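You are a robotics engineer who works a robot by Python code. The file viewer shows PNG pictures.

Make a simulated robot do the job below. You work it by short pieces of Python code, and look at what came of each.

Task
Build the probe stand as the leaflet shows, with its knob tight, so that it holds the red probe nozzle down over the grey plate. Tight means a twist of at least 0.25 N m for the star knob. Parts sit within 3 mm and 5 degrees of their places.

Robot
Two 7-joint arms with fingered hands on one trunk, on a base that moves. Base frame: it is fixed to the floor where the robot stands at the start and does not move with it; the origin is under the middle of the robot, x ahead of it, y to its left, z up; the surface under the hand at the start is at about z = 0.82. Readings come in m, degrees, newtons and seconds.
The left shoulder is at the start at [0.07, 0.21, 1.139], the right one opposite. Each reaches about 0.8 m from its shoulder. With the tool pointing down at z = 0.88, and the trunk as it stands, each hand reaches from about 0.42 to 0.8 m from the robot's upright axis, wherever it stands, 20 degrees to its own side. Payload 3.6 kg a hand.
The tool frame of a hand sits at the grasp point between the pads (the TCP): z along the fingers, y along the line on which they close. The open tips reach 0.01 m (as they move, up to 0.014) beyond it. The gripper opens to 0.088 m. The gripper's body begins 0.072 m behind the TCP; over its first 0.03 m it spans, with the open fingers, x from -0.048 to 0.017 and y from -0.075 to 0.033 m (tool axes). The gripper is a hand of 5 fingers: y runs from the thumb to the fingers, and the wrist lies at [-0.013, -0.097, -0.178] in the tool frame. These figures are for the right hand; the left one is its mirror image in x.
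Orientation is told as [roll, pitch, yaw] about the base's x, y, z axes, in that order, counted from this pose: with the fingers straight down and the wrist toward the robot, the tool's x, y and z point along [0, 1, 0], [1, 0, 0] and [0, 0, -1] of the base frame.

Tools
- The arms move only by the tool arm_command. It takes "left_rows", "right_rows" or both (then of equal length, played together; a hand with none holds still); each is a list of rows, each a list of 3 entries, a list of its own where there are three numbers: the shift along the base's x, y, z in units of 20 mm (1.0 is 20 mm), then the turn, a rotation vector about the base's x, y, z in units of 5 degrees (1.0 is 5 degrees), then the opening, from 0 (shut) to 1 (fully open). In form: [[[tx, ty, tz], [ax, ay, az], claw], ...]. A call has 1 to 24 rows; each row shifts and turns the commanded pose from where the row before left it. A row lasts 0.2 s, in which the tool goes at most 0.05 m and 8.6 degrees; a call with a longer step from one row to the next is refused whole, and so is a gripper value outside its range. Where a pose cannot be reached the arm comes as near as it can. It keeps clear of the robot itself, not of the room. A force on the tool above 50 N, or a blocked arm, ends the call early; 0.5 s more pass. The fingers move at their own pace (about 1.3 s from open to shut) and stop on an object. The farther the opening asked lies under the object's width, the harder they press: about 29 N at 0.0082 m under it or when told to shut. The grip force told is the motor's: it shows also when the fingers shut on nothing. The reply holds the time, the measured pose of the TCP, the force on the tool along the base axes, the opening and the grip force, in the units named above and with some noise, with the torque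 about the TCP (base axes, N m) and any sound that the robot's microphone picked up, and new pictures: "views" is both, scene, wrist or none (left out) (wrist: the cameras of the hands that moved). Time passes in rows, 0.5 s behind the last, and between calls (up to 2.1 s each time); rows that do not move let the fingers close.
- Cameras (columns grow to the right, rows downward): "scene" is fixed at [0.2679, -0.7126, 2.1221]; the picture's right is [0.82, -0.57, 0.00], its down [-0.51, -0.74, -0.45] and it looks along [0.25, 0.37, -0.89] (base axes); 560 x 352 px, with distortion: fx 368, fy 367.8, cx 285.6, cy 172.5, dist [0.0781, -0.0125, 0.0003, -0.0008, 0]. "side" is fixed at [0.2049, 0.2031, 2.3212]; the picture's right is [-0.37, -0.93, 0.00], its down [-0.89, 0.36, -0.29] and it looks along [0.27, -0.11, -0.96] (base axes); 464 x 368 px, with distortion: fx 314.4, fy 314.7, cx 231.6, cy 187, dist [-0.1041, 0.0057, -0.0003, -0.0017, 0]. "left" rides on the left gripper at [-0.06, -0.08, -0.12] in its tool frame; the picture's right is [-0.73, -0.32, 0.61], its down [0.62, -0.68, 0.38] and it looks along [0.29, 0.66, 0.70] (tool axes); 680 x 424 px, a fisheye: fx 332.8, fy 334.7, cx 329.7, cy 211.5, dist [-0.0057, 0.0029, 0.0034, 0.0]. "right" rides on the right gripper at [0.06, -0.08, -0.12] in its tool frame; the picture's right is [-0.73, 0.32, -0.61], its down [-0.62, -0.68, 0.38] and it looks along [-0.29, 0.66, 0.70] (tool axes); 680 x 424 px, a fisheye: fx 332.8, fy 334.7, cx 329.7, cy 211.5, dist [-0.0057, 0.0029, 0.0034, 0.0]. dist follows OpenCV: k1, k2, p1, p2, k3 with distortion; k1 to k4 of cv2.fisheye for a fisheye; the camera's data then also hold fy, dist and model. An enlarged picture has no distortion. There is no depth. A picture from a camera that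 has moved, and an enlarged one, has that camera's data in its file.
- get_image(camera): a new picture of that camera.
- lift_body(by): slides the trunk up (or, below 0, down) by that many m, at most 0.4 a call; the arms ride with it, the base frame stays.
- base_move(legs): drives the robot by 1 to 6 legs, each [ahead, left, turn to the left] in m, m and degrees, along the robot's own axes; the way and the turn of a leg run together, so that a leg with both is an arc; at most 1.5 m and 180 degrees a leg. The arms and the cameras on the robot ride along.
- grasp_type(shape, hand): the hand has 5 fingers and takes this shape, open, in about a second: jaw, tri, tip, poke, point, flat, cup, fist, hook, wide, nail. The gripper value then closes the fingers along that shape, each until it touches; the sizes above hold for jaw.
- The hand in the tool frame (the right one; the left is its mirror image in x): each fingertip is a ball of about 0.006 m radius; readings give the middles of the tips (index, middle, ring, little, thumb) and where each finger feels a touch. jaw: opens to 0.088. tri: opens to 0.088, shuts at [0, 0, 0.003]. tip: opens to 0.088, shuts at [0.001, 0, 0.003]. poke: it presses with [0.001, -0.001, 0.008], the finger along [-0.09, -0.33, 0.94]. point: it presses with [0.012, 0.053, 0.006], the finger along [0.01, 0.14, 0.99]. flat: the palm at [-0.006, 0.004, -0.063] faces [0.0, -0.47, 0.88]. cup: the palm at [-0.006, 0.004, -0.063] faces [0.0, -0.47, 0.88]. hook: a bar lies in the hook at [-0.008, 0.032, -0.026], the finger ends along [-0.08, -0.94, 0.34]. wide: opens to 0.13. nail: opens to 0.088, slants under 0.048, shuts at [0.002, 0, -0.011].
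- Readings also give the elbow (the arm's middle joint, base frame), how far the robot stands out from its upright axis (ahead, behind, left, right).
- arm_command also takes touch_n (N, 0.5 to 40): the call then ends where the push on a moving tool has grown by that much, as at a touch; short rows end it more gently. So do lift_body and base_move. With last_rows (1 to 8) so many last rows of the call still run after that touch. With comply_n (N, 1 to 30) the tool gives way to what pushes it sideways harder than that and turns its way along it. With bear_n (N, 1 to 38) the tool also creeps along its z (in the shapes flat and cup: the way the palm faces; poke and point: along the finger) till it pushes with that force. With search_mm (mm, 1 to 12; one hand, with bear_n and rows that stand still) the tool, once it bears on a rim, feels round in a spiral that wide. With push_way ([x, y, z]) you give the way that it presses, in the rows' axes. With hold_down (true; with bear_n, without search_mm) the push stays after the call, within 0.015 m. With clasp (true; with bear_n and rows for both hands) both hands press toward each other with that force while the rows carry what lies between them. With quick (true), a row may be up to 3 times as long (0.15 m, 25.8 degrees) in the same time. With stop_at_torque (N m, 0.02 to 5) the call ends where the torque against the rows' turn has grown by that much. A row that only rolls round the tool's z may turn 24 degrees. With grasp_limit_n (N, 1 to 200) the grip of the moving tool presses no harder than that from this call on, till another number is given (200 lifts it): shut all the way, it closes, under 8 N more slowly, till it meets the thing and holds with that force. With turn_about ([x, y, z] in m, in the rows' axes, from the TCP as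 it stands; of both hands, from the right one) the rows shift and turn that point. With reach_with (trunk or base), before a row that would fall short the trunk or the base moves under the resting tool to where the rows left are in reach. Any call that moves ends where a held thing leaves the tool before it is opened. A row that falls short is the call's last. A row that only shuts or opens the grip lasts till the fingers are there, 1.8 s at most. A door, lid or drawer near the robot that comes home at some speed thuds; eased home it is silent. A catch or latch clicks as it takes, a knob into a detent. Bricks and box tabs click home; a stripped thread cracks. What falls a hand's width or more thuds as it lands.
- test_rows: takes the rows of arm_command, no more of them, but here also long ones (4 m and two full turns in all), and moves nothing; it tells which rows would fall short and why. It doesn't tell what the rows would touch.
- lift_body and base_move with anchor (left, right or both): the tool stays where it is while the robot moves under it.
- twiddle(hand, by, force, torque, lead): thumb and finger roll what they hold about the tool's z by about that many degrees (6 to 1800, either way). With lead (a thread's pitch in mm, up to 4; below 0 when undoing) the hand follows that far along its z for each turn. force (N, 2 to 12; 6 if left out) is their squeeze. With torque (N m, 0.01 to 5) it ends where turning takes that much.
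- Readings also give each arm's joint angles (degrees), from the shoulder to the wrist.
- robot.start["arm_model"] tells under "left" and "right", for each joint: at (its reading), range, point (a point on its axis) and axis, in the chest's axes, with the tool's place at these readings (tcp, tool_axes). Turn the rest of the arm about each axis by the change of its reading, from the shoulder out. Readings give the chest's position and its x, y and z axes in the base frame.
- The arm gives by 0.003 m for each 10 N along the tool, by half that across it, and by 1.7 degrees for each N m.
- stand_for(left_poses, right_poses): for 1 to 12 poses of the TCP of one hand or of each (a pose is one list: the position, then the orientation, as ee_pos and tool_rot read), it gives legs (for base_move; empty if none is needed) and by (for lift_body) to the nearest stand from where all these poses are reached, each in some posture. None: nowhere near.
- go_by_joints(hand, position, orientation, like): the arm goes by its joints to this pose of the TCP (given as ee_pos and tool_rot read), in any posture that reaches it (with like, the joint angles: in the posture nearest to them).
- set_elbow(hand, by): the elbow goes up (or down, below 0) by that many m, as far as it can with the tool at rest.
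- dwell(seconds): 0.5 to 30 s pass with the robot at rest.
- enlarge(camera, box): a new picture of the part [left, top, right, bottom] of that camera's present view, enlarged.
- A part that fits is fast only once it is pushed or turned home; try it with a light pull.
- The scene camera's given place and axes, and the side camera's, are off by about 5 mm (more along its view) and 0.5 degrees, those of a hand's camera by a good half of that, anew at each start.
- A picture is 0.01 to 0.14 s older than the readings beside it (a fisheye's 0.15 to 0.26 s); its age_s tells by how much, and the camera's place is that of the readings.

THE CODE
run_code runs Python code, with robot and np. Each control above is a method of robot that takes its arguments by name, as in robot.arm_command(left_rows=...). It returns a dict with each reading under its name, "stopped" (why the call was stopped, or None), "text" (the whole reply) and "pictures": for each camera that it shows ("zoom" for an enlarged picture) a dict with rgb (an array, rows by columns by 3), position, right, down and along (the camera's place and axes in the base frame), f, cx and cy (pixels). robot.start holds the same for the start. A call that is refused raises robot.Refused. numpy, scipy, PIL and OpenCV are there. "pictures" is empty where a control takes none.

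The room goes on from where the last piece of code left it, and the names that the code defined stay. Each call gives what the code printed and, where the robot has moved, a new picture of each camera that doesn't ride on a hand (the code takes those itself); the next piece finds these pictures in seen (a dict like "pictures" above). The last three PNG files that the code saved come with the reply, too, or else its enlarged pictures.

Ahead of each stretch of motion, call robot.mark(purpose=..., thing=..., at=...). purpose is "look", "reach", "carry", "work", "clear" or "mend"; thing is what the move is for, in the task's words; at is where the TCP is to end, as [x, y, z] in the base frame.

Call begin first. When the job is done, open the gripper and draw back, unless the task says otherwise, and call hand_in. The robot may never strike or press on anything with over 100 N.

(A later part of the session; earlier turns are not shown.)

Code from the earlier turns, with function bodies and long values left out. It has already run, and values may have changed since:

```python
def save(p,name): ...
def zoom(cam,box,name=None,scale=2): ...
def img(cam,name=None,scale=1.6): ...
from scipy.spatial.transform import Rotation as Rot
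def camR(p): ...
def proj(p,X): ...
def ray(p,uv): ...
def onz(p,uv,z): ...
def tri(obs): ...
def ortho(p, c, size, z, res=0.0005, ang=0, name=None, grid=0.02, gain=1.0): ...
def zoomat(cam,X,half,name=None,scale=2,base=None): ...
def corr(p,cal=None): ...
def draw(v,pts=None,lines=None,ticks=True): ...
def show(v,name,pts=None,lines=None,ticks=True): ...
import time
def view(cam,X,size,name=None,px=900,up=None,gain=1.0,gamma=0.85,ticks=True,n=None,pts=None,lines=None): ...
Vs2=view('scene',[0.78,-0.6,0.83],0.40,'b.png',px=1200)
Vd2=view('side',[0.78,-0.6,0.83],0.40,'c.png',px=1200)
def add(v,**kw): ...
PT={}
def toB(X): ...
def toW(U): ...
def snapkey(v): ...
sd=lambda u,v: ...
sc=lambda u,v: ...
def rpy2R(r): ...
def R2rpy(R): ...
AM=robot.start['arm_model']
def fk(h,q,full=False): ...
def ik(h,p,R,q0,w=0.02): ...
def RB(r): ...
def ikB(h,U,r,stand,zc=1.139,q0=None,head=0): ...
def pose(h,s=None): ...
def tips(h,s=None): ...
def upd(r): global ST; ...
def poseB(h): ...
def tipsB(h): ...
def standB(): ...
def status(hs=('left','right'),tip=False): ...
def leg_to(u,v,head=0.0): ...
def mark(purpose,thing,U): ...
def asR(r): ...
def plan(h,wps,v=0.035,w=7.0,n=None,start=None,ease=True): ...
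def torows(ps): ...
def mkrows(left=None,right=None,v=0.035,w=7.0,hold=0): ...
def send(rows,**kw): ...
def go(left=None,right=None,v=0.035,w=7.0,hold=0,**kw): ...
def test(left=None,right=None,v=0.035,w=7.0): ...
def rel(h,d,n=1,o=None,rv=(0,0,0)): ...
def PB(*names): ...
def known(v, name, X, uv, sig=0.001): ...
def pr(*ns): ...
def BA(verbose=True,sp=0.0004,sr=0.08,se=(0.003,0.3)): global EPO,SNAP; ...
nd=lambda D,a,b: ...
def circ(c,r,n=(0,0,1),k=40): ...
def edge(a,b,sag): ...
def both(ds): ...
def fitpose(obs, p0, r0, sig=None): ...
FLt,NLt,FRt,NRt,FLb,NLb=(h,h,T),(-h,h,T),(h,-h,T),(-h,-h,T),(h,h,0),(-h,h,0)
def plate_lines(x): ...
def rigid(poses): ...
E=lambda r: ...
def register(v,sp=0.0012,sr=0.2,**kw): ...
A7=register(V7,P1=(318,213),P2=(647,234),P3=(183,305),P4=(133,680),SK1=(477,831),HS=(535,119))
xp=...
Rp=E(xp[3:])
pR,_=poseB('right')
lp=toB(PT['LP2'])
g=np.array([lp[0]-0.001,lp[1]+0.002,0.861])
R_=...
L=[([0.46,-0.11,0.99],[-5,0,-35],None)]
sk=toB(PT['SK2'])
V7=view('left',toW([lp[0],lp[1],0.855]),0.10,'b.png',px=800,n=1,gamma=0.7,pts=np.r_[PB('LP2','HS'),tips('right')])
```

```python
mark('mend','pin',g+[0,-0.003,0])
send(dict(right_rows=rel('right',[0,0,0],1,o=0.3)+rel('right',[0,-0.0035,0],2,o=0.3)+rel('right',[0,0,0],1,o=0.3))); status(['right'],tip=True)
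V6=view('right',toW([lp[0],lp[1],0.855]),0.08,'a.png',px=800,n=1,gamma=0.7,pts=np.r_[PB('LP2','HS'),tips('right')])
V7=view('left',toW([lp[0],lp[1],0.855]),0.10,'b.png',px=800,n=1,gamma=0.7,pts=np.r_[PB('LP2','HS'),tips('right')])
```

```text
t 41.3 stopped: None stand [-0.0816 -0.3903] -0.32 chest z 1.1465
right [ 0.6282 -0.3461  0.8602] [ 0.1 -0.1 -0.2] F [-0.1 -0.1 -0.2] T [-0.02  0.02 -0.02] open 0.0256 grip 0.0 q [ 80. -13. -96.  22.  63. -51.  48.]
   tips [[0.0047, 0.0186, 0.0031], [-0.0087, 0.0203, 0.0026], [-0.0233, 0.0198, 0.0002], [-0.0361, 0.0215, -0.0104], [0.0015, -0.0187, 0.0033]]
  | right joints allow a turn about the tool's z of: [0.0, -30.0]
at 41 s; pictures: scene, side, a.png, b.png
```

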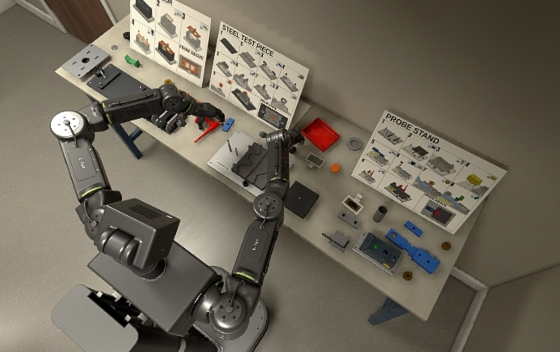

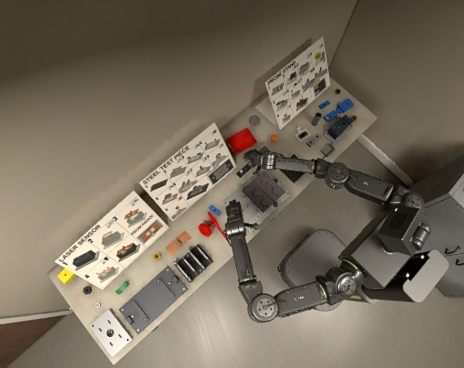

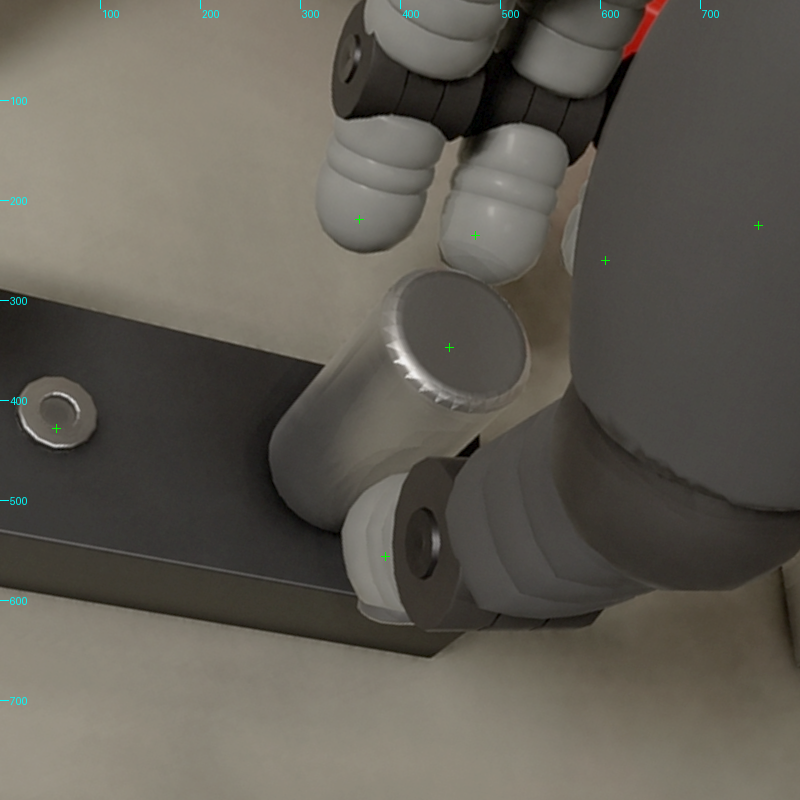

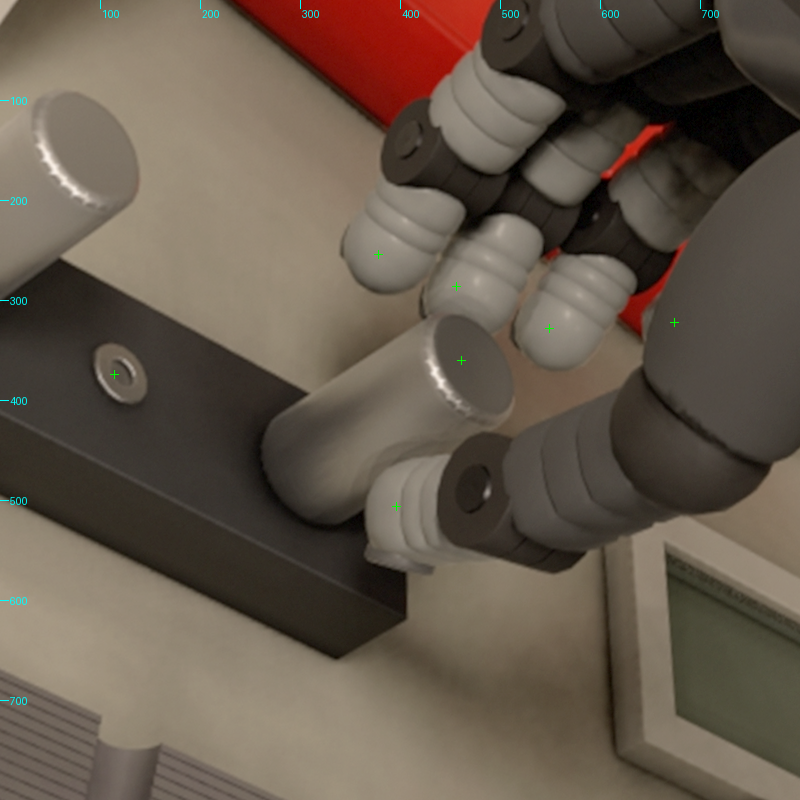

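```python
mark('reach','pin',poseB('right')[0])
send(dict(right_rows=rel('right',[0,0,0],1,o=0.0)),grasp_limit_n=12); status(['right'],tip=True)
```

```text
t 43.0 stopped: None stand [-0.0816 -0.3903] -0.32 chest z 1.1466
right [ 0.628  -0.3457  0.86  ] [ 0.1  0.  -0.2] F [-1.4 -1.1 -0.1] T [0.   0.03 0.01] open 0.0092 grip 12.0 q [ 80. -13. -96.  21.  63. -51.  47.]
   tips [[0.0059, 0.0128, 0.0027], [-0.0087, 0.0106, 0.003], [-0.0228, 0.006, 0.0], [-0.0357, 0.0082, -0.0113], [-0.0005, -0.0084, 0.0021]]
  | right_touch: [[0.0037, 0.0096, 0.0034], [-0.0065, 0.0093, 0.0031], -, -, [-0.0004, -0.0055, 0.0036]]
  | right joints allow a turn about the tool's z of: [0.0, -30.0]
at 43 s; pictures: scene, side
```

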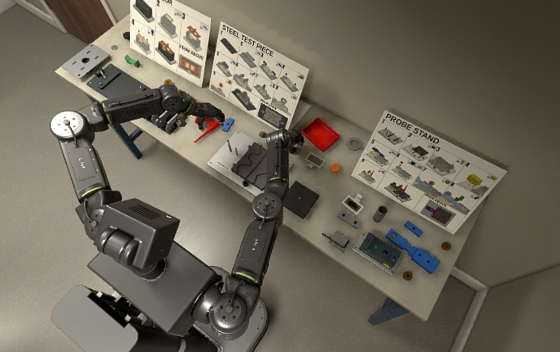

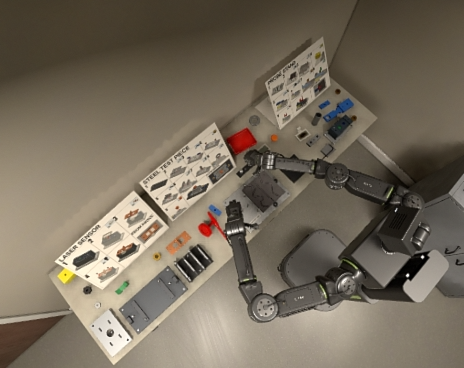

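```python
pg,_=poseB('right'); hv=np.array([sk[0]-0.0028,sk[1]+0.0005,0.891])
mark('carry','pin',hv+[0,0,-0.018])
go(right=[(pg+[0,0,0.016],None,None,0.006),(pg+[-0.005,-0.005,0.05],None,None,0.02),(hv+[0.02,-0.003,0.025],[0,0,0],None,0.03),(hv,None,None,0.015)],hold=2); status(['right'],tip=True)
X=toW([sk[0],sk[1],0.862])
V6=view('right',X,0.08,'a.png',px=800,n=1,gamma=0.6,pts=PB('SK2'),up=[0,0,1])
V7=view('left',X,0.10,'b.png',px=800,n=1,gamma=0.6,pts=PB('SK2'),up=[0,0,1])
V8=view('scene',X,0.10,'c.png',px=800,n=1,gamma=0.6,pts=PB('SK2'),up=[0,0,1])
```

```text
t 46.0 stopped: None stand [-0.0816 -0.3903] -0.32 chest z 1.15
right [ 0.4727 -0.3819  0.8918] [ 0.   0.  -0.2] F [ 0.   0.6 -0.6] T [ 0.01 -0.08  0.02] open 0.009 grip 12.1 q [  92.   17. -107.   97.   51.  -70.   92.]
   tips [[0.0059, 0.0128, 0.0027], [-0.0087, 0.0106, 0.003], [-0.0228, 0.006, 0.0], [-0.0357, 0.0082, -0.0113], [-0.0005, -0.0084, 0.0021]]
  | right_touch: [[0.0047, 0.0098, 0.0028], [-0.0059, 0.0081, 0.0031], -, -, [-0.0007, -0.0044, 0.0027]]
  | right joints allow a turn about the tool's z of: [70.0, -130.0]
at 46 s; pictures: scene, side, a.png, b.png, c.png
```

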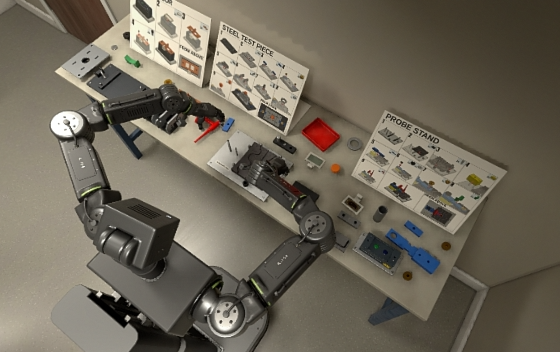

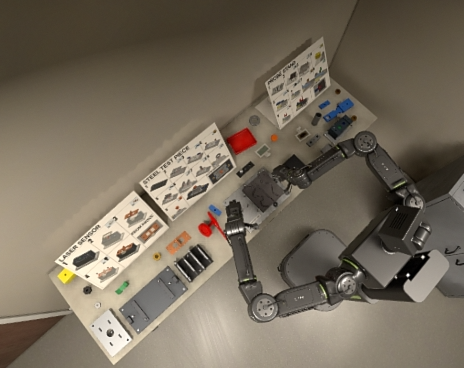

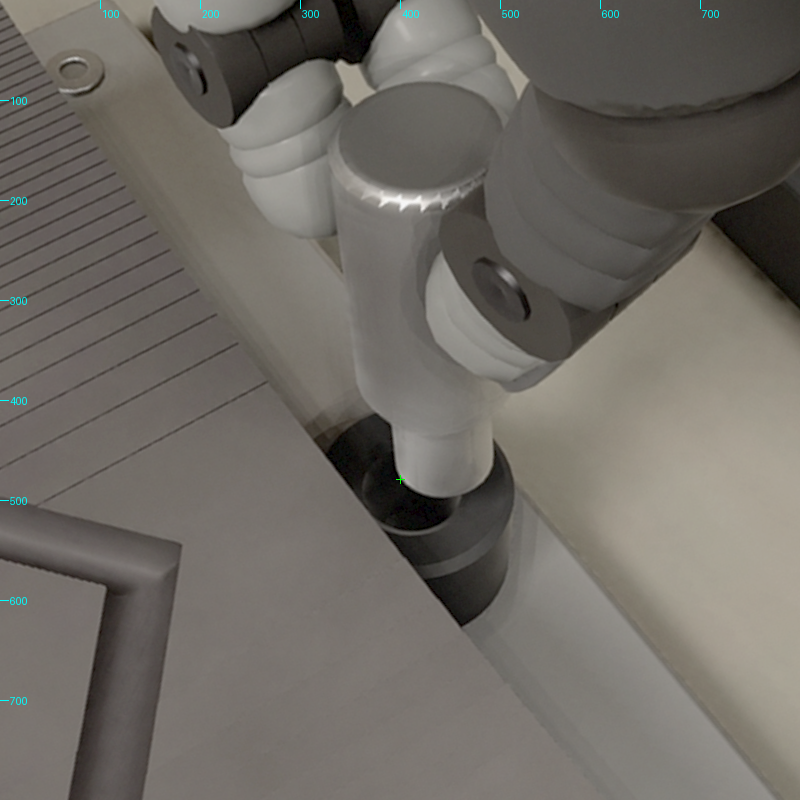

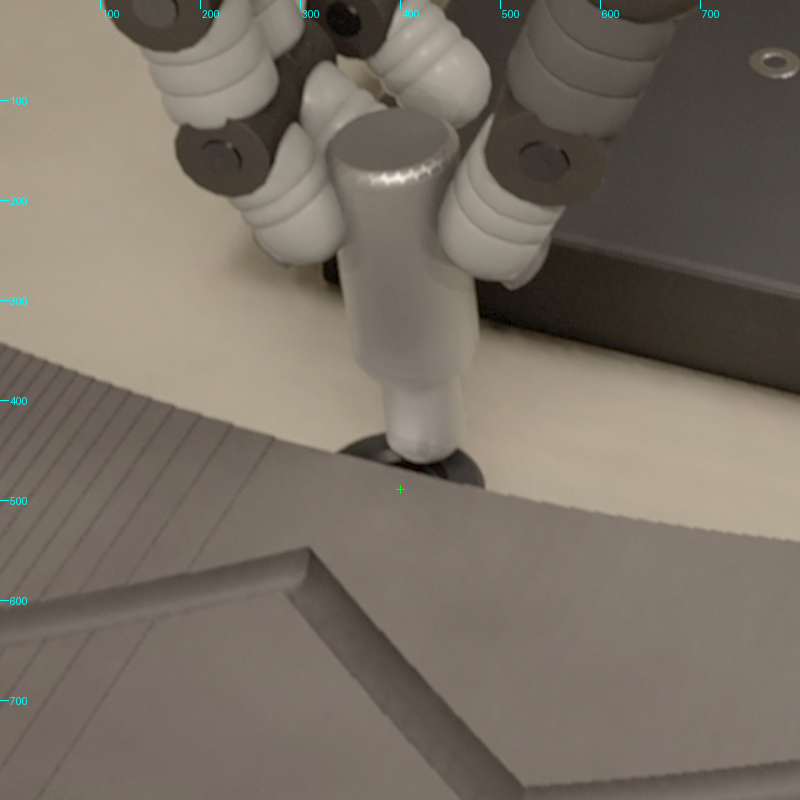

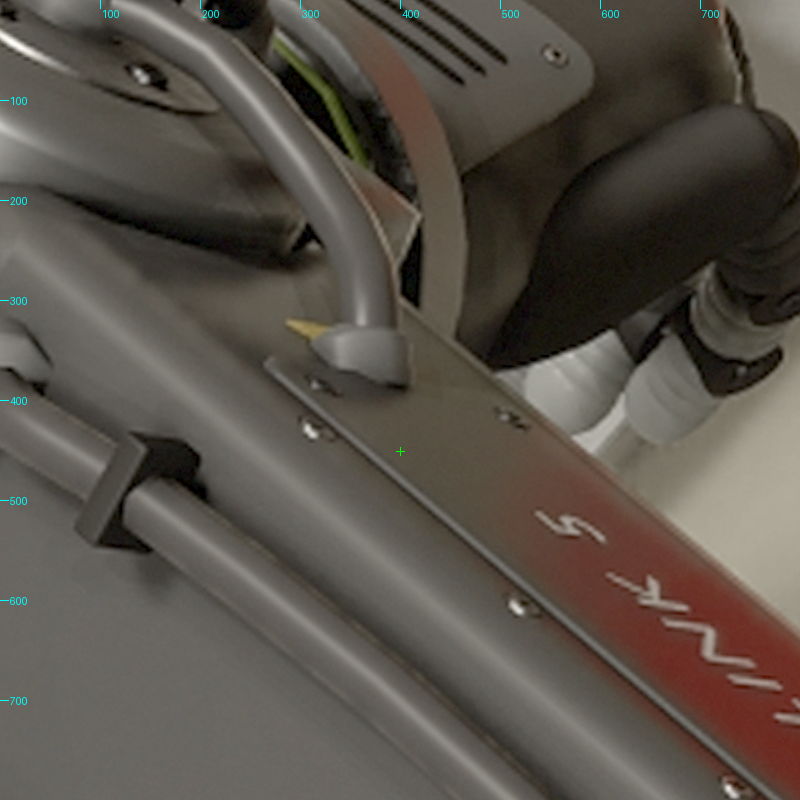

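```python
def T2(*obs):
    X,e=tri([(corr(v),uv) for v,uv in obs]); return toB(X),(e*1000).round(1)
def shiftto(v,X,uv):
    # turn the view slightly so that the known point X falls on uv
    a=ray(corr(v),uv); b=np.array(X)-corr(v)['position']; b/=np.linalg.norm(b); Q=Rot.from_rotvec(np.cross(a,b)).as_matrix()
    q=dict(v)
    for k in('right','down','along'): q[k]=Q@v[k]
    q['R0']=v['R0']@Q.T; return q
A6=shiftto(V6,PT['SK2'],(412,486)); A7=shiftto(V7,PT['SK2'],(405,485))
top=T2((A6,(419,139)),(A7,(394,142))); bot=T2((A6,(445,461)),(A7,(424,441))); print(top,bot,sk)
ax=top[0]-bot[0]; print(np.linalg.norm(ax),np.degrees(ax[:2]/ax[2]))
```

```text
(array([ 0.479 , -0.3822,  0.8989]), array([0.3, 0.3])) (array([ 0.4756, -0.3833,  0.8526]), array([0.4, 0.4])) [ 0.4775 -0.3805  0.8471]
0.046480873444123244 [4.2065 1.2589]
at 46 s; pictures: none, as the robot has not moved
```

```python
def align(h,pt,ax,target,to=(0,0,1),extra_yaw=0):
    # new TCP pose that puts the held point pt on target and its axis ax along 'to'
    p,R=poseB(h); a=np.array(ax)/np.linalg.norm(ax); b=np.array(to,float); c=np.cross(a,b); s=np.linalg.norm(c)
    Q=E([0,0,extra_yaw])@Rot.from_rotvec(c/max(s,1e-9)*np.arctan2(s,a@b)).as_matrix()
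    return np.array(target)+Q@(p-pt),Q@R
p1,R1=align('right',bot[0],ax,sk+[0,0,0.004])
mark('carry','pin',p1+[0,0,-0.019])
go(right=[(p1,R1,None)],v=0.002,w=2,hold=1)
send(dict(right_rows=rel('right',[0,0,-0.022],8)),touch_n=4); status(['right'],tip=True); print(p1)
```

```text
t 49.4 stopped: stopped in row 8 (right hand): the force on the tool changed by as much as was asked; the commanded pose now lies on the row's line, as far along as the tool got stand [-0.0816 -0.3903] -0.32 chest z 1.1531
right [ 0.4726 -0.3813  0.8741] [ 1.4 -4.1 -0.3] F [0.6 0.4 0.9] T [ 0.   -0.04 -0.02] open 0.0094 grip 11.6 q [  90.   17. -110.   98.   43.  -69.   98.]
   tips [[0.0059, 0.0128, 0.0027], [-0.0087, 0.0106, 0.003], [-0.0228, 0.006, 0.0], [-0.0357, 0.0082, -0.0113], [0.0008, -0.0098, 0.002]]
  | right_touch: [[0.0042, 0.01, 0.003], [-0.0064, 0.0081, 0.0022], -, -, [0.0004, -0.0048, 0.0023]]
  | right joints allow a turn about the tool's z of: [80.0, -50.0]
  | stopped in row 8 (right hand): the force on the tool changed by as much as was asked; the commanded pose now lies on the row's line, as far along as the tool got
[ 0.4717 -0.38    0.89  ]
at 49 s; pictures: scene, side
```

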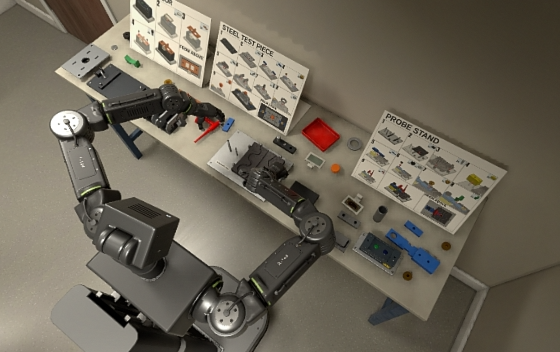

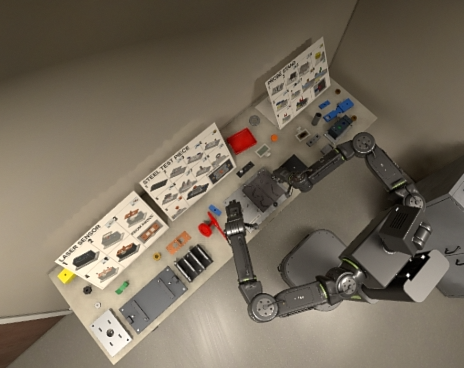

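```python
X=toW([sk[0],sk[1],0.862])
V6=view('right',X,0.08,'a.png',px=800,n=1,gamma=0.6,pts=PB('SK2'),up=[0,0,1])
V7=view('left',X,0.10,'b.png',px=800,n=1,gamma=0.6,pts=PB('SK2'),up=[0,0,1])
```

```text
at 49 s; pictures: a.png, b.png
```

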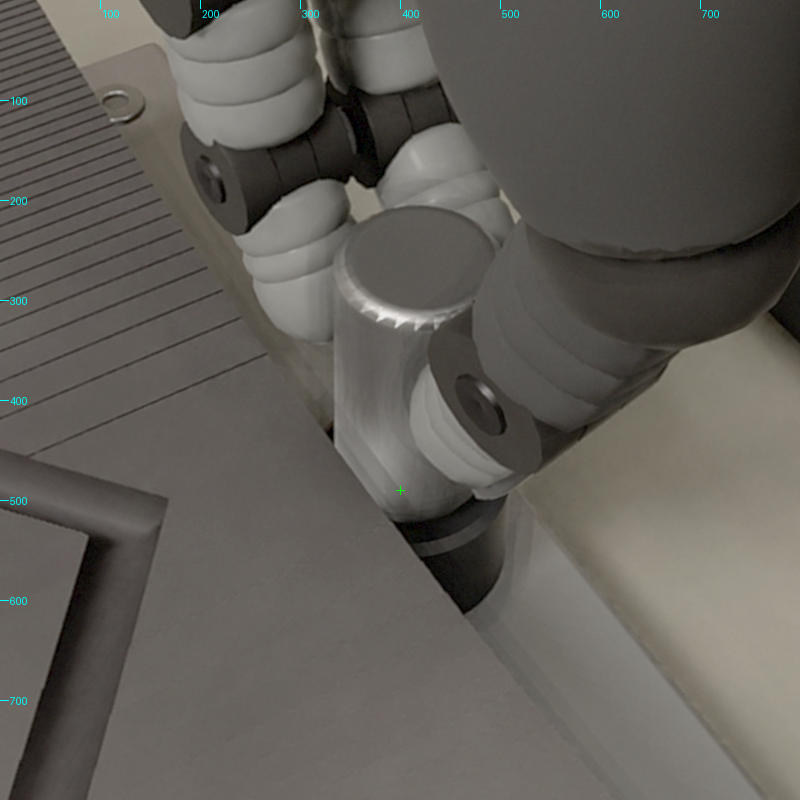

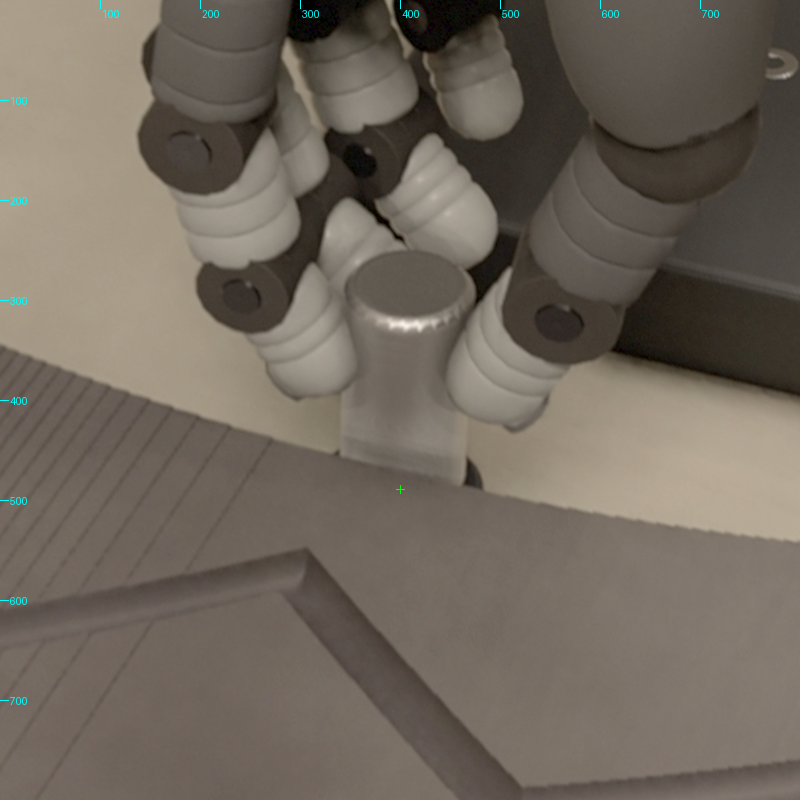

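```python
pr('aS','aH','aB','aFR','aNR','aFL','aNL','aTF','aTN','n2','lFL','lNR')
import itertools
def best(h,U,r,stand,zc,head=0,tries=None):
    out=[]
    for q0 in (tries or [AM[h]['at'],[90,60,-100,100,0,-60,150],[60,60,-60,90,-40,-40,150],[90,20,-100,60,100,-40,-40],[60,70,-60,90,120,-60,-100],[60,60,-60,90,-90,60,-90]]):
        q,e1,e2=ikB(h,U,r,stand,zc,np.array(q0,float),head); rg=np.array(AM[h]['range'])
        m=np.minimum(q-rg[:,0],rg[:,1]-q).min(); out.append((round(e1+3*e2,1),-round(m),q.round(0)))
    out.sort(key=lambda t:t[:2]); return out[0]
t=time.time()
for zc in (1.15,1.3):
    for st in ((-0.02,-0.45),(0.03,-0.6)):
        print('pick -97',zc,st,best('right',[0.527,-0.985,0.84],[0,0,-97],st,zc))
    for st in ((-0.02,-0.25),(-0.02,-0.1)):
        print('place 90',zc,st,best('right',[0.478,-0.163,0.92],[0,0,90],st,zc))
for zc in (1.3,1.4):
    for st,hd in (((0.08,-0.3),0),((0.08,-0.1),0),((0.08,-0.3),30),((0.08,-0.45),55)):
        print('place 180',zc,st,hd,best('right',[0.478,-0.18,0.92],[0,0,180],st,zc,hd))
    for st,hd in (((0.1,-0.7),0),((0.1,-0.5),-30),((0.1,-0.45),-55)):
        print('pick 173',zc,st,hd,best('right',[0.53,-0.97,0.84],[0,0,173],st,zc,hd))
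print(time.time()-t)
```

```text
aS [ 0.5261 -0.9624  0.841 ]
aH [ 0.5216 -0.9959  0.8413]
aB [ 0.5393 -0.8568  0.8339]
aFR [ 0.5421 -1.0307  0.8409]
aNR [ 0.493  -1.0243  0.8415]
aFL [ 0.5522 -0.9517  0.8411]
aNL [ 0.5029 -0.946   0.8403]
aTF [ 0.5605 -0.8392  0.8312]
aTN [ 0.5242 -0.8345  0.8314]
n2 [ 0.4393 -0.9607  0.8378]
lFL [ 0.4813 -0.7693  0.8334]
lNR [ 0.4211 -0.9132  0.8334]
pick -97 1.15 (-0.02, -0.45) (np.float64(0.0), -6, array([  93.,   50., -126.,   60.,   72.,  -75.,  116.]))
pick -97 1.15 (0.03, -0.6) (np.float64(0.0), -2, array([ 107.,   43., -143.,   92.,   79.,  -79.,  147.]))
place 90 1.15 (-0.02, -0.25) (np.float64(0.0), -30, array([ 87.,  15., -95.,  82., 106., -51., -31.]))
place 90 1.15 (-0.02, -0.1) (np.float64(0.0), -30, array([  91.,   39., -101.,   94.,  -64.,   51.,  134.]))
pick -97 1.3 (-0.02, -0.45) (np.float64(0.0), -11, array([ 60.,  28., -97.,  13.,  62., -60., 101.]))
pick -97 1.3 (0.03, -0.6) (np.float64(0.0), -7, array([  76.,   39., -125.,   71.,   65.,  -74.,  147.]))
place 90 1.3 (-0.02, -0.25) (np.float64(0.0), -34, array([ 69.,  11., -97.,  68., 100., -43., -43.]))
place 90 1.3 (-0.02, -0.1) (np.float64(0.0), -39, array([  72.,   33., -101.,   82.,  -70.,   42.,  123.]))
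place 180 1.3 (0.08, -0.3) 0 (np.float64(2.8), 0, array([  81.,  -23., -135.,   40.,  -30.,   81.,   47.]))
place 180 1.3 (0.08, -0.1) 0 (np.float64(0.0), -6, array([  86.,   16., -124.,   80.,  -53.,   75.,   50.]))
place 180 1.3 (0.08, -0.3) 30 (np.float64(0.0), -13, array([  80.,   29., -113.,   85.,  -57.,   68.,   72.]))
place 180 1.3 (0.08, -0.45) 55 (np.float64(0.0), -21, array([  83.,   40., -118.,   81.,  -47.,   60.,   74.]))
pick 173 1.3 (0.1, -0.7) 0 (np.float64(0.0), -3, array([  75.,   32., -125.,   62.,  -58.,   78.,   26.]))
pick 173 1.3 (0.1, -0.5) -30 (np.float64(80.6), 0, array([  71.,   -2., -147.,   14.,  -46.,   81.,  -11.]))
pick 173 1.3 (0.1, -0.45) -55 (np.float64(183.3), -3, array([ 64., -20., -83.,  11.,  57., -74., 165.]))
place 180 1.4 (0.08, -0.3) 0 (np.float64(26.3), 0, array([  60.,  -23., -114.,   23.,  117.,  -81., -137.]))
place 180 1.4 (0.08, -0.1) 0 (np.float64(0.0), -5, array([  70.,   11., -120.,   62.,  118.,  -76., -137.]))
place 180 1.4 (0.08, -0.3) 30 (np.float64(0.0), -15, array([  66.,   22., -111.,   67.,  -61.,   66.,   62.]))
place 180 1.4 (0.08, -0.45) 55 (np.float64(0.0), -23, array([  69.,   31., -116.,   62.,  -45.,   58.,   63.]))
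pick 173 1.4 (0.1, -0.7) 0 (np.float64(0.9), 0, array([  56.,    9., -147.,   14.,  -30.,   81.,    3.]))
pick 173 1.4 (0.1, -0.5) -30 (np.float64(126.6), -8, array([  56.,    1.,  -87.,   11., -108.,   73.,   -9.]))
pick 173 1.4 (0.1, -0.45) -55 (np.float64(228.1), -6, array([ 56., -17., -81.,  11.,  52., -62., 166.]))
30.223812341690063
at 49 s; pictures: none, as the robot has not moved
```

```python
pR,_=poseB('right'); lp=toB(PT['LP1']); g=np.array([lp[0]-0.0015,lp[1]-0.0008,0.8625])
mark('clear','pin',[0.44,-0.55,0.98])
send(dict(right_rows=rel('right',[0,0,0],1,o=0.33)))
R_=[(pR+[0,0,0.03],None,None,0.015),([0.455,-0.46,0.95],[2,0,15],0.5),([0.44,-0.55,0.98],[5,0,35],0.6)]
L=[([0.56,-0.20,0.98],[0,0,-12],0.45),(g+[-0.012,0.008,0.06],[0,0,0],0.36),(g+[0,0,0.025],None,None,0.02),(g,None,None,0.012)]
test(L,R_)
mark('reach','pin',g)
go(L,R_,hold=2); status(tip=True)
X=toW([lp[0],lp[1],0.855])
V7=view('left',X,0.10,'a.png',px=900,n=1,gamma=0.7,pts=np.r_[PB('LP1','HS'),tips('left')])
V6=view('right',toW([0.53,-0.31,0.86]),0.30,'b.png',px=1200,n=3,gamma=0.7,pts=np.r_[PB('LP1','HS','P1','P2','SK1','FR','NR'),tips('left'),tips('right')])
```

```text
13 rows: every row is in reach
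left fingertips at the last pose, as now bent (base frame): [[0.721, -0.038, 0.858], [0.717, -0.024, 0.859], [0.712, -0.011, 0.862], [0.709, 0.001, 0.872], [0.655, -0.058, 0.859]]
right fingertips at the last pose, as now bent (base frame): [[0.614, -0.336, 0.976], [0.627, -0.346, 0.975], [0.638, -0.352, 0.976], [0.65, -0.359, 0.985], [0.596, -0.374, 0.976]]
t 54.9 stopped: None stand [-0.0816 -0.3903] -0.32 chest z 1.1459
left [ 0.6255 -0.2876  0.8619] [ 0.1 -0.1 -0.2] F [ 0.5 -0.1  0.1] T [-0.02  0.02  0.  ] open 0.0331 grip 0.0 q [  94.   13. -124.   56.   79.  -40.   59.]
   tips [[-0.005, 0.0221, 0.0034], [0.0084, 0.0222, 0.0029], [0.0227, 0.0224, 0.0001], [0.0358, 0.0238, -0.0095], [-0.0001, -0.0227, 0.0021]]
right [ 0.441  -0.5502  0.9774] [ 5.  -0.2 35.3] F [-0.4  0.3  0.1] T [-0.02  0.02  0.03] open 0.0519 grip 0.1 q [ 104.   57. -106.  111.   86.  -47.   23.]
   tips [[0.0046, 0.0321, 0.0025], [-0.0095, 0.0317, 0.0025], [-0.0229, 0.0324, 0.0006], [-0.0359, 0.034, -0.0096], [0.0004, -0.0325, 0.0021]]
  | left joints allow a turn about the tool's z of: [50.0, -50.0]
  | right joints allow a turn about the tool's z of: [130.0, -80.0]
at 55 s; pictures: scene, side, a.png, b.png
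```

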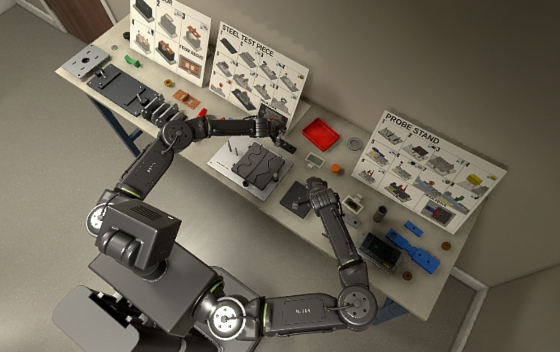

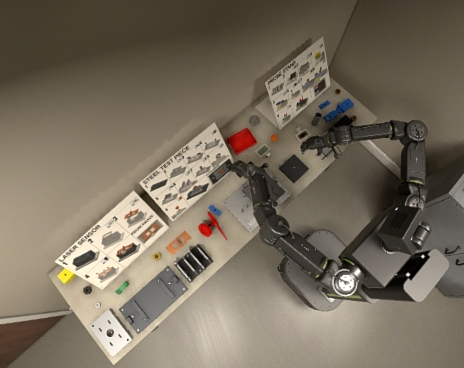

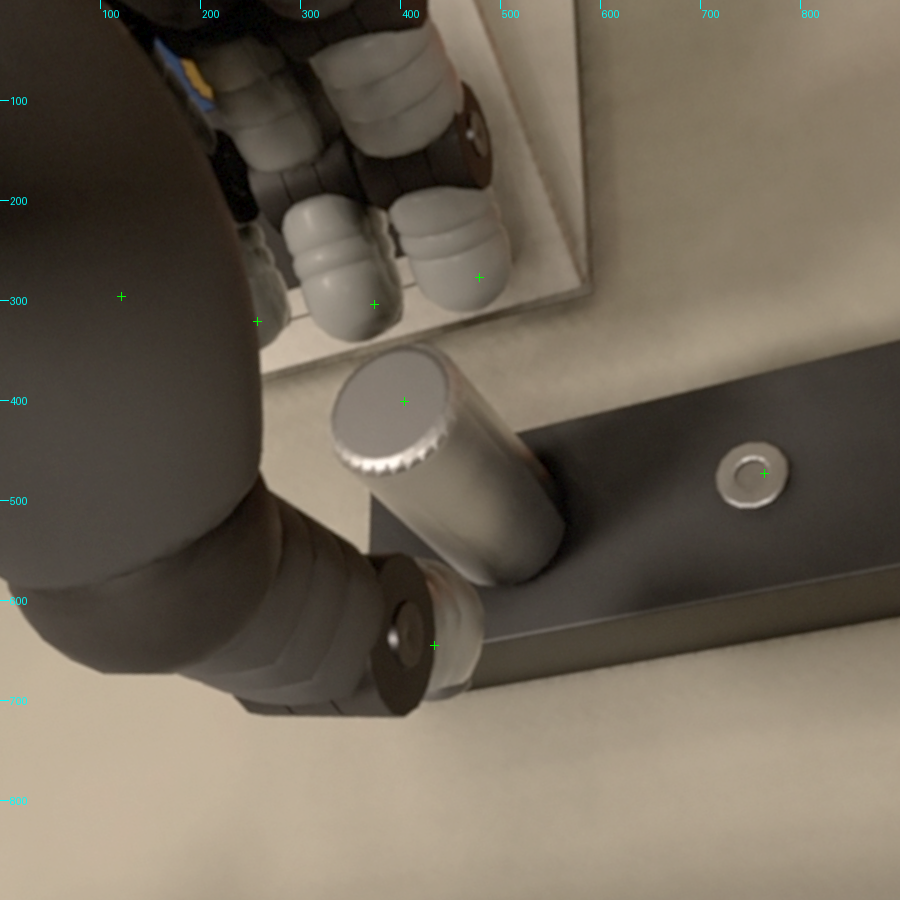

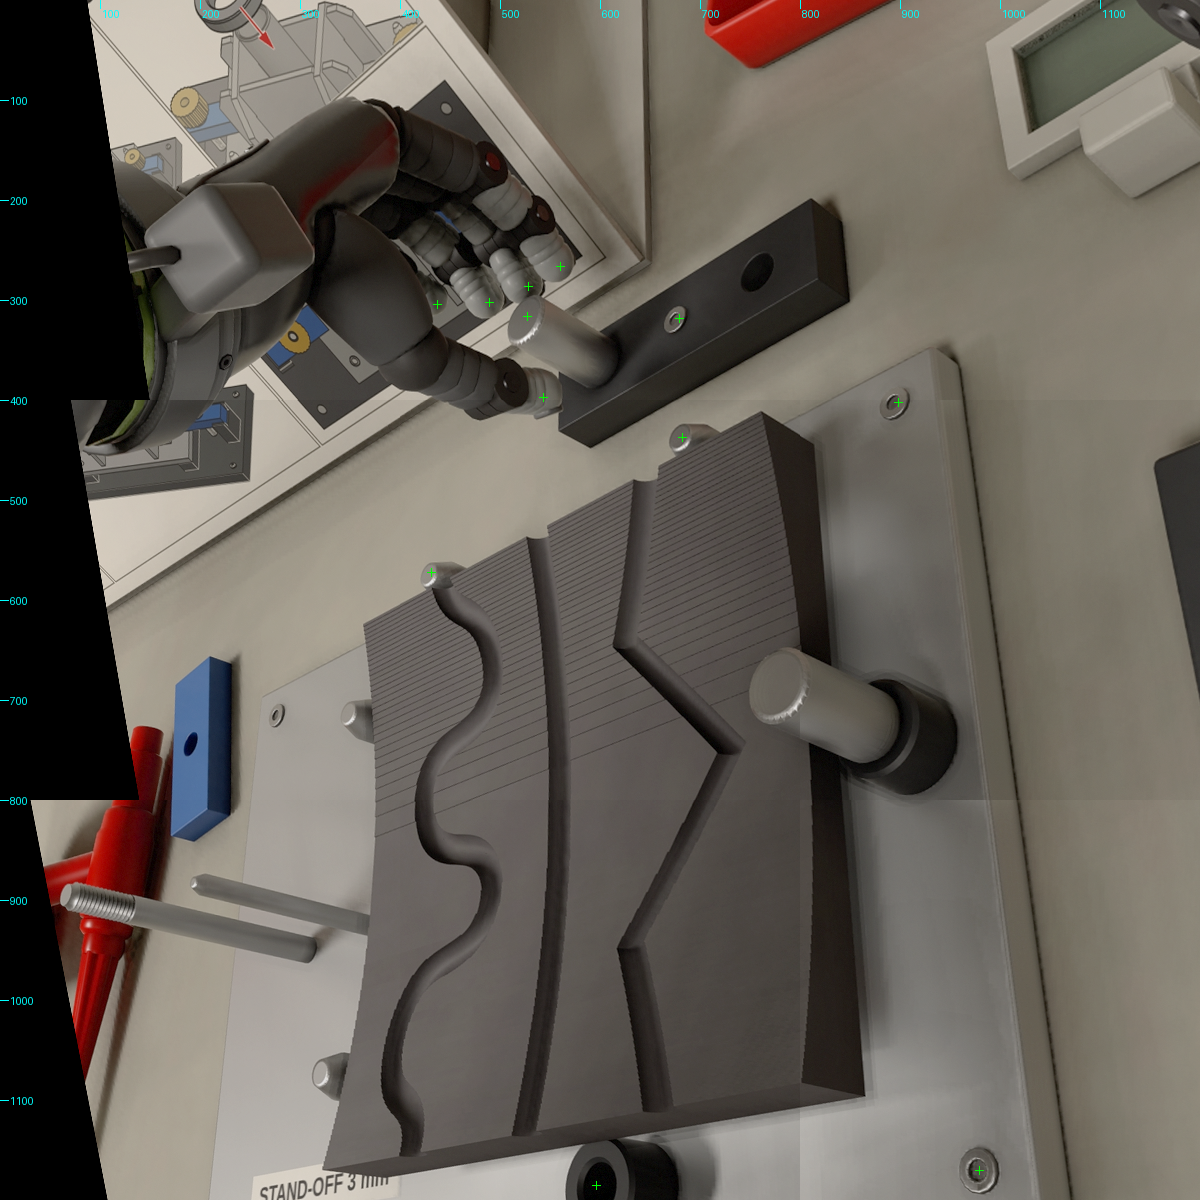

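```python
for v in (V6,V7): v['ep']=1
add(V6,LP1=(525,318),HS=(674,320),P1=(429,575),P2=(679,439),FR=(894,404),NR=(978,1170),FL=(276,715),P3=(348,714),P4=(321,1074),stud=(68,897),dowel=(194,884),SK1=(596,1186))
add(V7,LP1=(390,402),HS=(752,475))
d=ray(corr(V6),(776,685)); o=corr(V6)['position']; t=((PT['SK2']-o)[:2]@d[:2])/(d[:2]@d[:2]); print('pin top',toB(o+t*d))
mark('reach','pin',g)
send(dict(left_rows=rel('left',[0,0,0],1,o=0.0)),grasp_limit_n=12); status(['left'],tip=True)
```

```text
pin top [ 0.4768 -0.38    0.8803]
t 56.7 stopped: None stand [-0.0816 -0.3903] -0.32 chest z 1.1459
left [ 0.6254 -0.288   0.862 ] [ 0.1  0.  -0.1] F [-0.4 -0.4  0. ] T [0.01 0.02 0.  ] open 0.0098 grip 8.5 q [  94.   13. -124.   56.   79.  -40.   59.]
   tips [[-0.0051, 0.0107, 0.0035], [0.0097, 0.0087, 0.003], [0.0239, 0.0043, -0.0001], [0.0358, 0.006, -0.0103], [0.0002, -0.012, 0.0021]]
  | left_touch: [[-0.0032, 0.0075, 0.0039], [0.0058, 0.0056, 0.003], -, -, [0.0001, -0.0072, 0.0021]]
  | left joints allow a turn about the tool's z of: [50.0, -50.0]
at 57 s; pictures: scene, side
```

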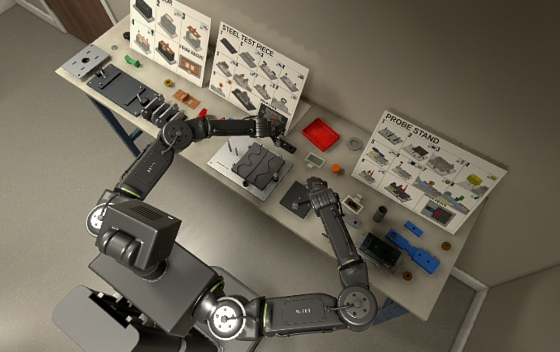

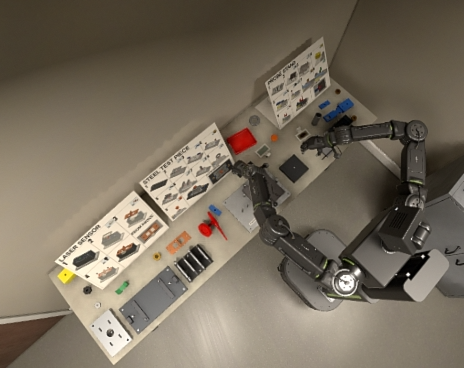

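```python
sk=toB(PT['SK1']); pg,_=poseB('left'); hv=np.array([sk[0]-0.003,sk[1]-0.0003,0.8955])
mark('carry','pin',hv+[0.002,0,-0.018])
go(left=[(pg+[0,0,0.018],None,None,0.006),(pg+[-0.005,0,0.06],None,None,0.02),(hv+[-0.002,0,0.028],[0,0,0],None,0.032),(hv,None,None,0.014)],hold=2); status(['left'],tip=True)
X=toW([sk[0],sk[1],0.868])
V7=view('left',X,0.08,'a.png',px=800,n=1,gamma=0.6,pts=PB('SK1'),up=[0,0,1])
V6=view('right',X,0.10,'b.png',px=800,n=1,gamma=0.6,pts=PB('SK1'),up=[0,0,1])
```

```text
t 61.1 stopped: None stand [-0.0816 -0.3903] -0.32 chest z 1.1436
left [ 0.3908 -0.2966  0.8957] [ 0.1 -0.1 -0.1] F [-0.2  0.3 -0.7] T [0.01 0.01 0.01] open 0.0083 grip 11.7 q [ 110.   33. -126.  125.   48.  -65.  107.]
   tips [[-0.0056, 0.0103, 0.0029], [0.0095, 0.0073, 0.0034], [0.0239, 0.0043, -0.0001], [0.0362, 0.0044, -0.0097], [0.0002, -0.012, 0.0021]]
  | left_touch: [[-0.0041, 0.0072, 0.0035], [0.0058, 0.0049, 0.0032], -, -, [0.0007, -0.0076, 0.0019]]
  | left joints allow a turn about the tool's z of: [50.0, -110.0]
at 61 s; pictures: scene, side, a.png, b.png
```

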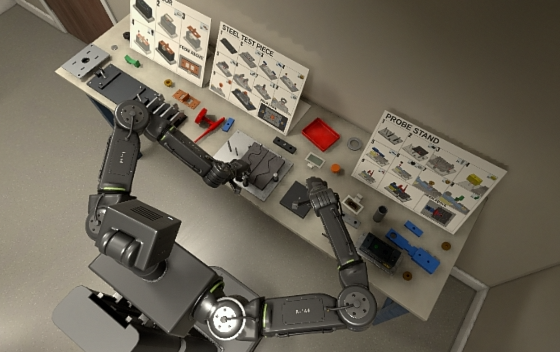

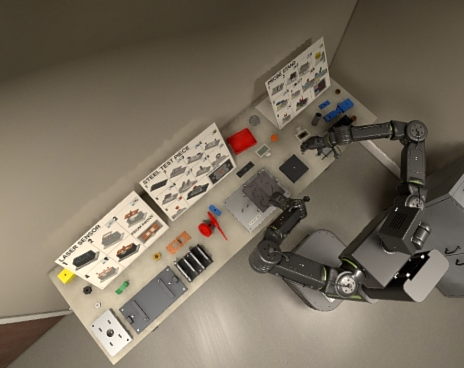

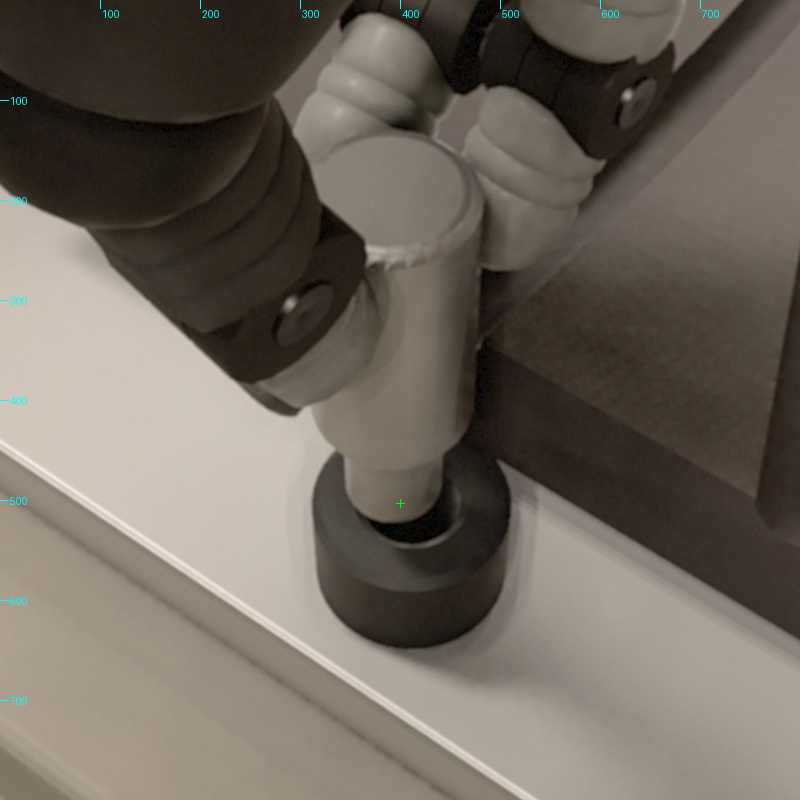

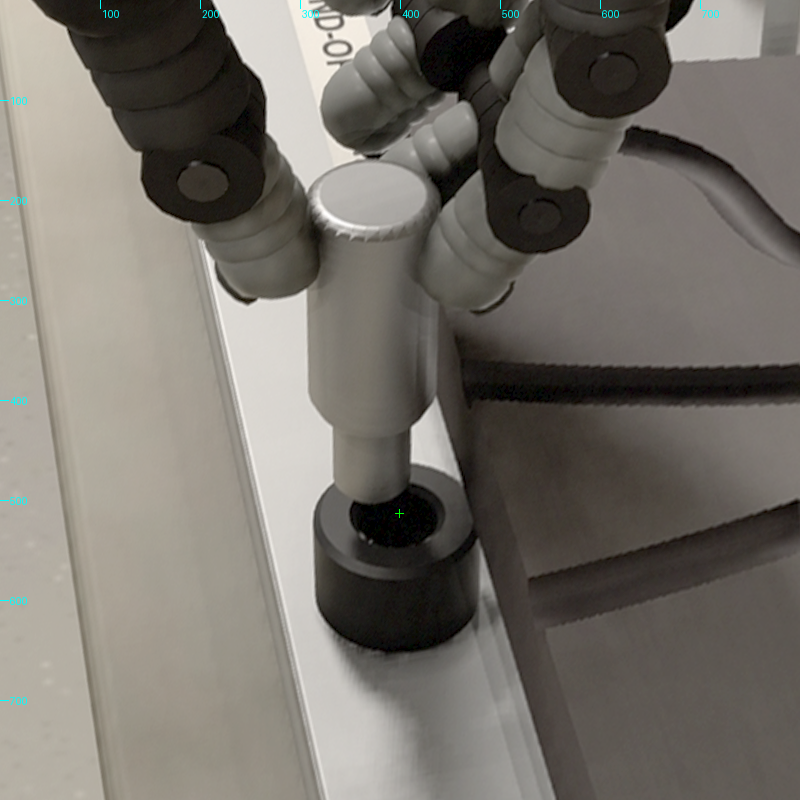

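```python
for v in (V6,V7): v['ep']=1
add(V7,SK1=(411,503)); add(V6,SK1=(396,515))
A6=shiftto(V6,PT['SK1'],(396,515)); A7=shiftto(V7,PT['SK1'],(411,503))
top=T2((A6,(374,193)),(A7,(394,190))); bot=T2((A6,(372,481)),(A7,(393,485))); print(top,bot,sk)
ax=top[0]-bot[0]; print(np.linalg.norm(ax),np.degrees(ax[:2]/ax[2]))
d=np.r_[(sk-bot[0])[:2],-0.001]; print(d)
mark('carry','pin',poseB('left')[0]+d+[0,0,-0.018])
send(dict(left_rows=rel('left',d,2)+rel('left',[0,0,-0.021],8)),touch_n=4); status(['left'],tip=True)
```

```text
(array([ 0.3914, -0.2966,  0.9016]), array([0.2, 0.2])) (array([ 0.3911, -0.296 ,  0.8548]), array([0.3, 0.3])) [ 0.394  -0.2964  0.8483]
0.04681871287290529 [ 0.3144 -0.7257]
[ 0.0029 -0.0003 -0.001 ]
t 63.9 stopped: stopped in row 10 (left hand): the force on the tool changed by as much as was asked; the commanded pose now lies on the row's line, as far along as the tool got stand [-0.0816 -0.3903] -0.32 chest z 1.1435
left [ 0.395  -0.2965  0.8761] [ 0.1  0.  -0.2] F [-1.1 -0.4 -0.4] T [-0.    0.02 -0.01] open 0.0077 grip 12.3 q [ 106.   33. -126.  124.   45.  -65.  108.]
   tips [[-0.0039, 0.011, 0.0034], [0.0095, 0.007, 0.0032], [0.0239, 0.0043, -0.0001], [0.0362, 0.0044, -0.0097], [0.0002, -0.012, 0.0021]]
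  | left_touch: [[-0.0042, 0.0068, 0.0025], [0.0054, 0.0048, 0.0036], -, -, [0.0, -0.008, 0.0023]]
  | left joints allow a turn about the tool's z of: [50.0, -110.0]
  | stopped in row 10 (left hand): the force on the tool changed by as much as was asked; the commanded pose now lies on the row's line, as far along as the tool got
at 64 s; pictures: scene, side
```

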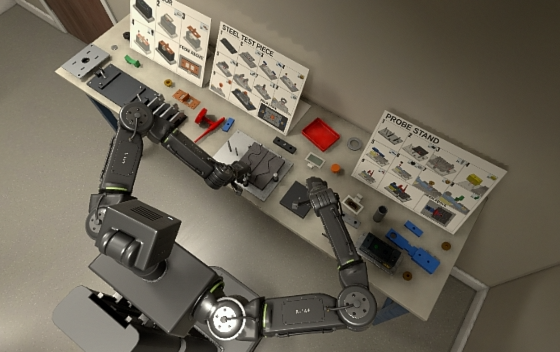

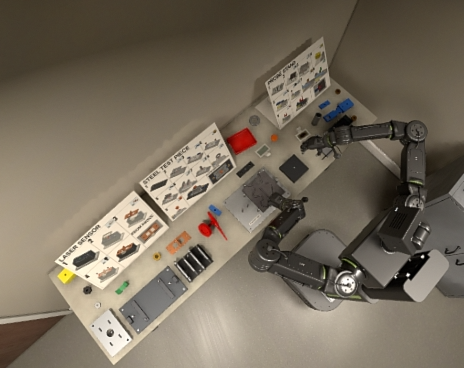

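```python
print('housing',T2((Vs2,(459,664)),(Vd2,(559,731))),T2((Vs2,(778,765)),(Vd2,(820,845))),'tube',T2((Vs2,(423,355)),(Vd2,(548,406))))
BA(True,se=(0.0007,0.05),sr=0.12,sp=0.0007)
aH,aB=toB(PT['aH']),toB(PT['aB']); axd=(aB-aH)*[1,1,0]; print('hole dist',np.linalg.norm(axd)); axd/=np.linalg.norm(axd); yawA=np.degrees(np.arctan2(axd[1],axd[0]))-90
ga=aH+0.030*axd; ga[2]=0.8345; print(ga,yawA)
pL,_=poseB('left')
L=[(pL+[0,0,0.03],None,None,0.015),([0.42,-0.22,0.99],[0,0,0],0.8)]
R_=[([0.47,-0.80,1.0],[0,0,10],0.75),(ga+[-0.005,0.005,0.11],[0,0,yawA],0.8),(ga+[0,0,0.05],None,None,0.025)]
test(L,R_); test(right=R_+[(ga,None,None)])
```

```text
housing (array([ 0.4676, -0.791 ,  0.8948]), array([0.3, 0.3])) (array([ 0.4351, -0.8914,  0.8945]), array([0.1, 0.1])) tube (array([ 0.5687, -0.7791,  0.9093]), array([0., 0.]))
scene [ 0.05 -0.19 -0.28] [ 2.8  0.3 -8.5]
side [ 0.4   0.04 -0.13] [-0.3  2.3  0.1]
left [ 0.25 -0.21  0.39] [0.8 1.2 2.1]
right [-0.13  0.15  0.26] [ 0.5 -0.1 -3.3]
cost 107.11680354205461 rms mm 0.35653297144999413
  big scene LP1 [-1.1 -0.8]
  big left r2a [-0.9 -0.4]
  big right tip [-0.6  1.8]
  big right tip [ 1.  -0.8]
  big left tip [-1.5 -0.3]
  big left tip [-0.9 -0. ]
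  snaps max 0.2 1.6
  epoch 0 [0.4 0.3] 0.0
hole dist 0.14020618801124554
[ 0.5256 -0.966   0.8345] -7.214888551647675
16 rows: every row is in reach
left fingertips at the last pose, as now bent (base frame): [[0.482, -0.056, 0.988], [0.474, -0.045, 0.988], [0.466, -0.033, 0.991], [0.462, -0.021, 1.001], [0.459, -0.061, 0.989]]
right fingertips at the last pose, as now bent (base frame): [[0.865, -0.704, 0.883], [0.869, -0.717, 0.883], [0.873, -0.731, 0.886], [0.877, -0.743, 0.896], [0.804, -0.724, 0.884]]
18 rows: every row is in reach
right fingertips at the last pose, as now bent (base frame): [[0.866, -0.703, 0.833], [0.869, -0.717, 0.833], [0.873, -0.73, 0.836], [0.877, -0.742, 0.846], [0.804, -0.723, 0.833]]
at 64 s; pictures: scene, side
```

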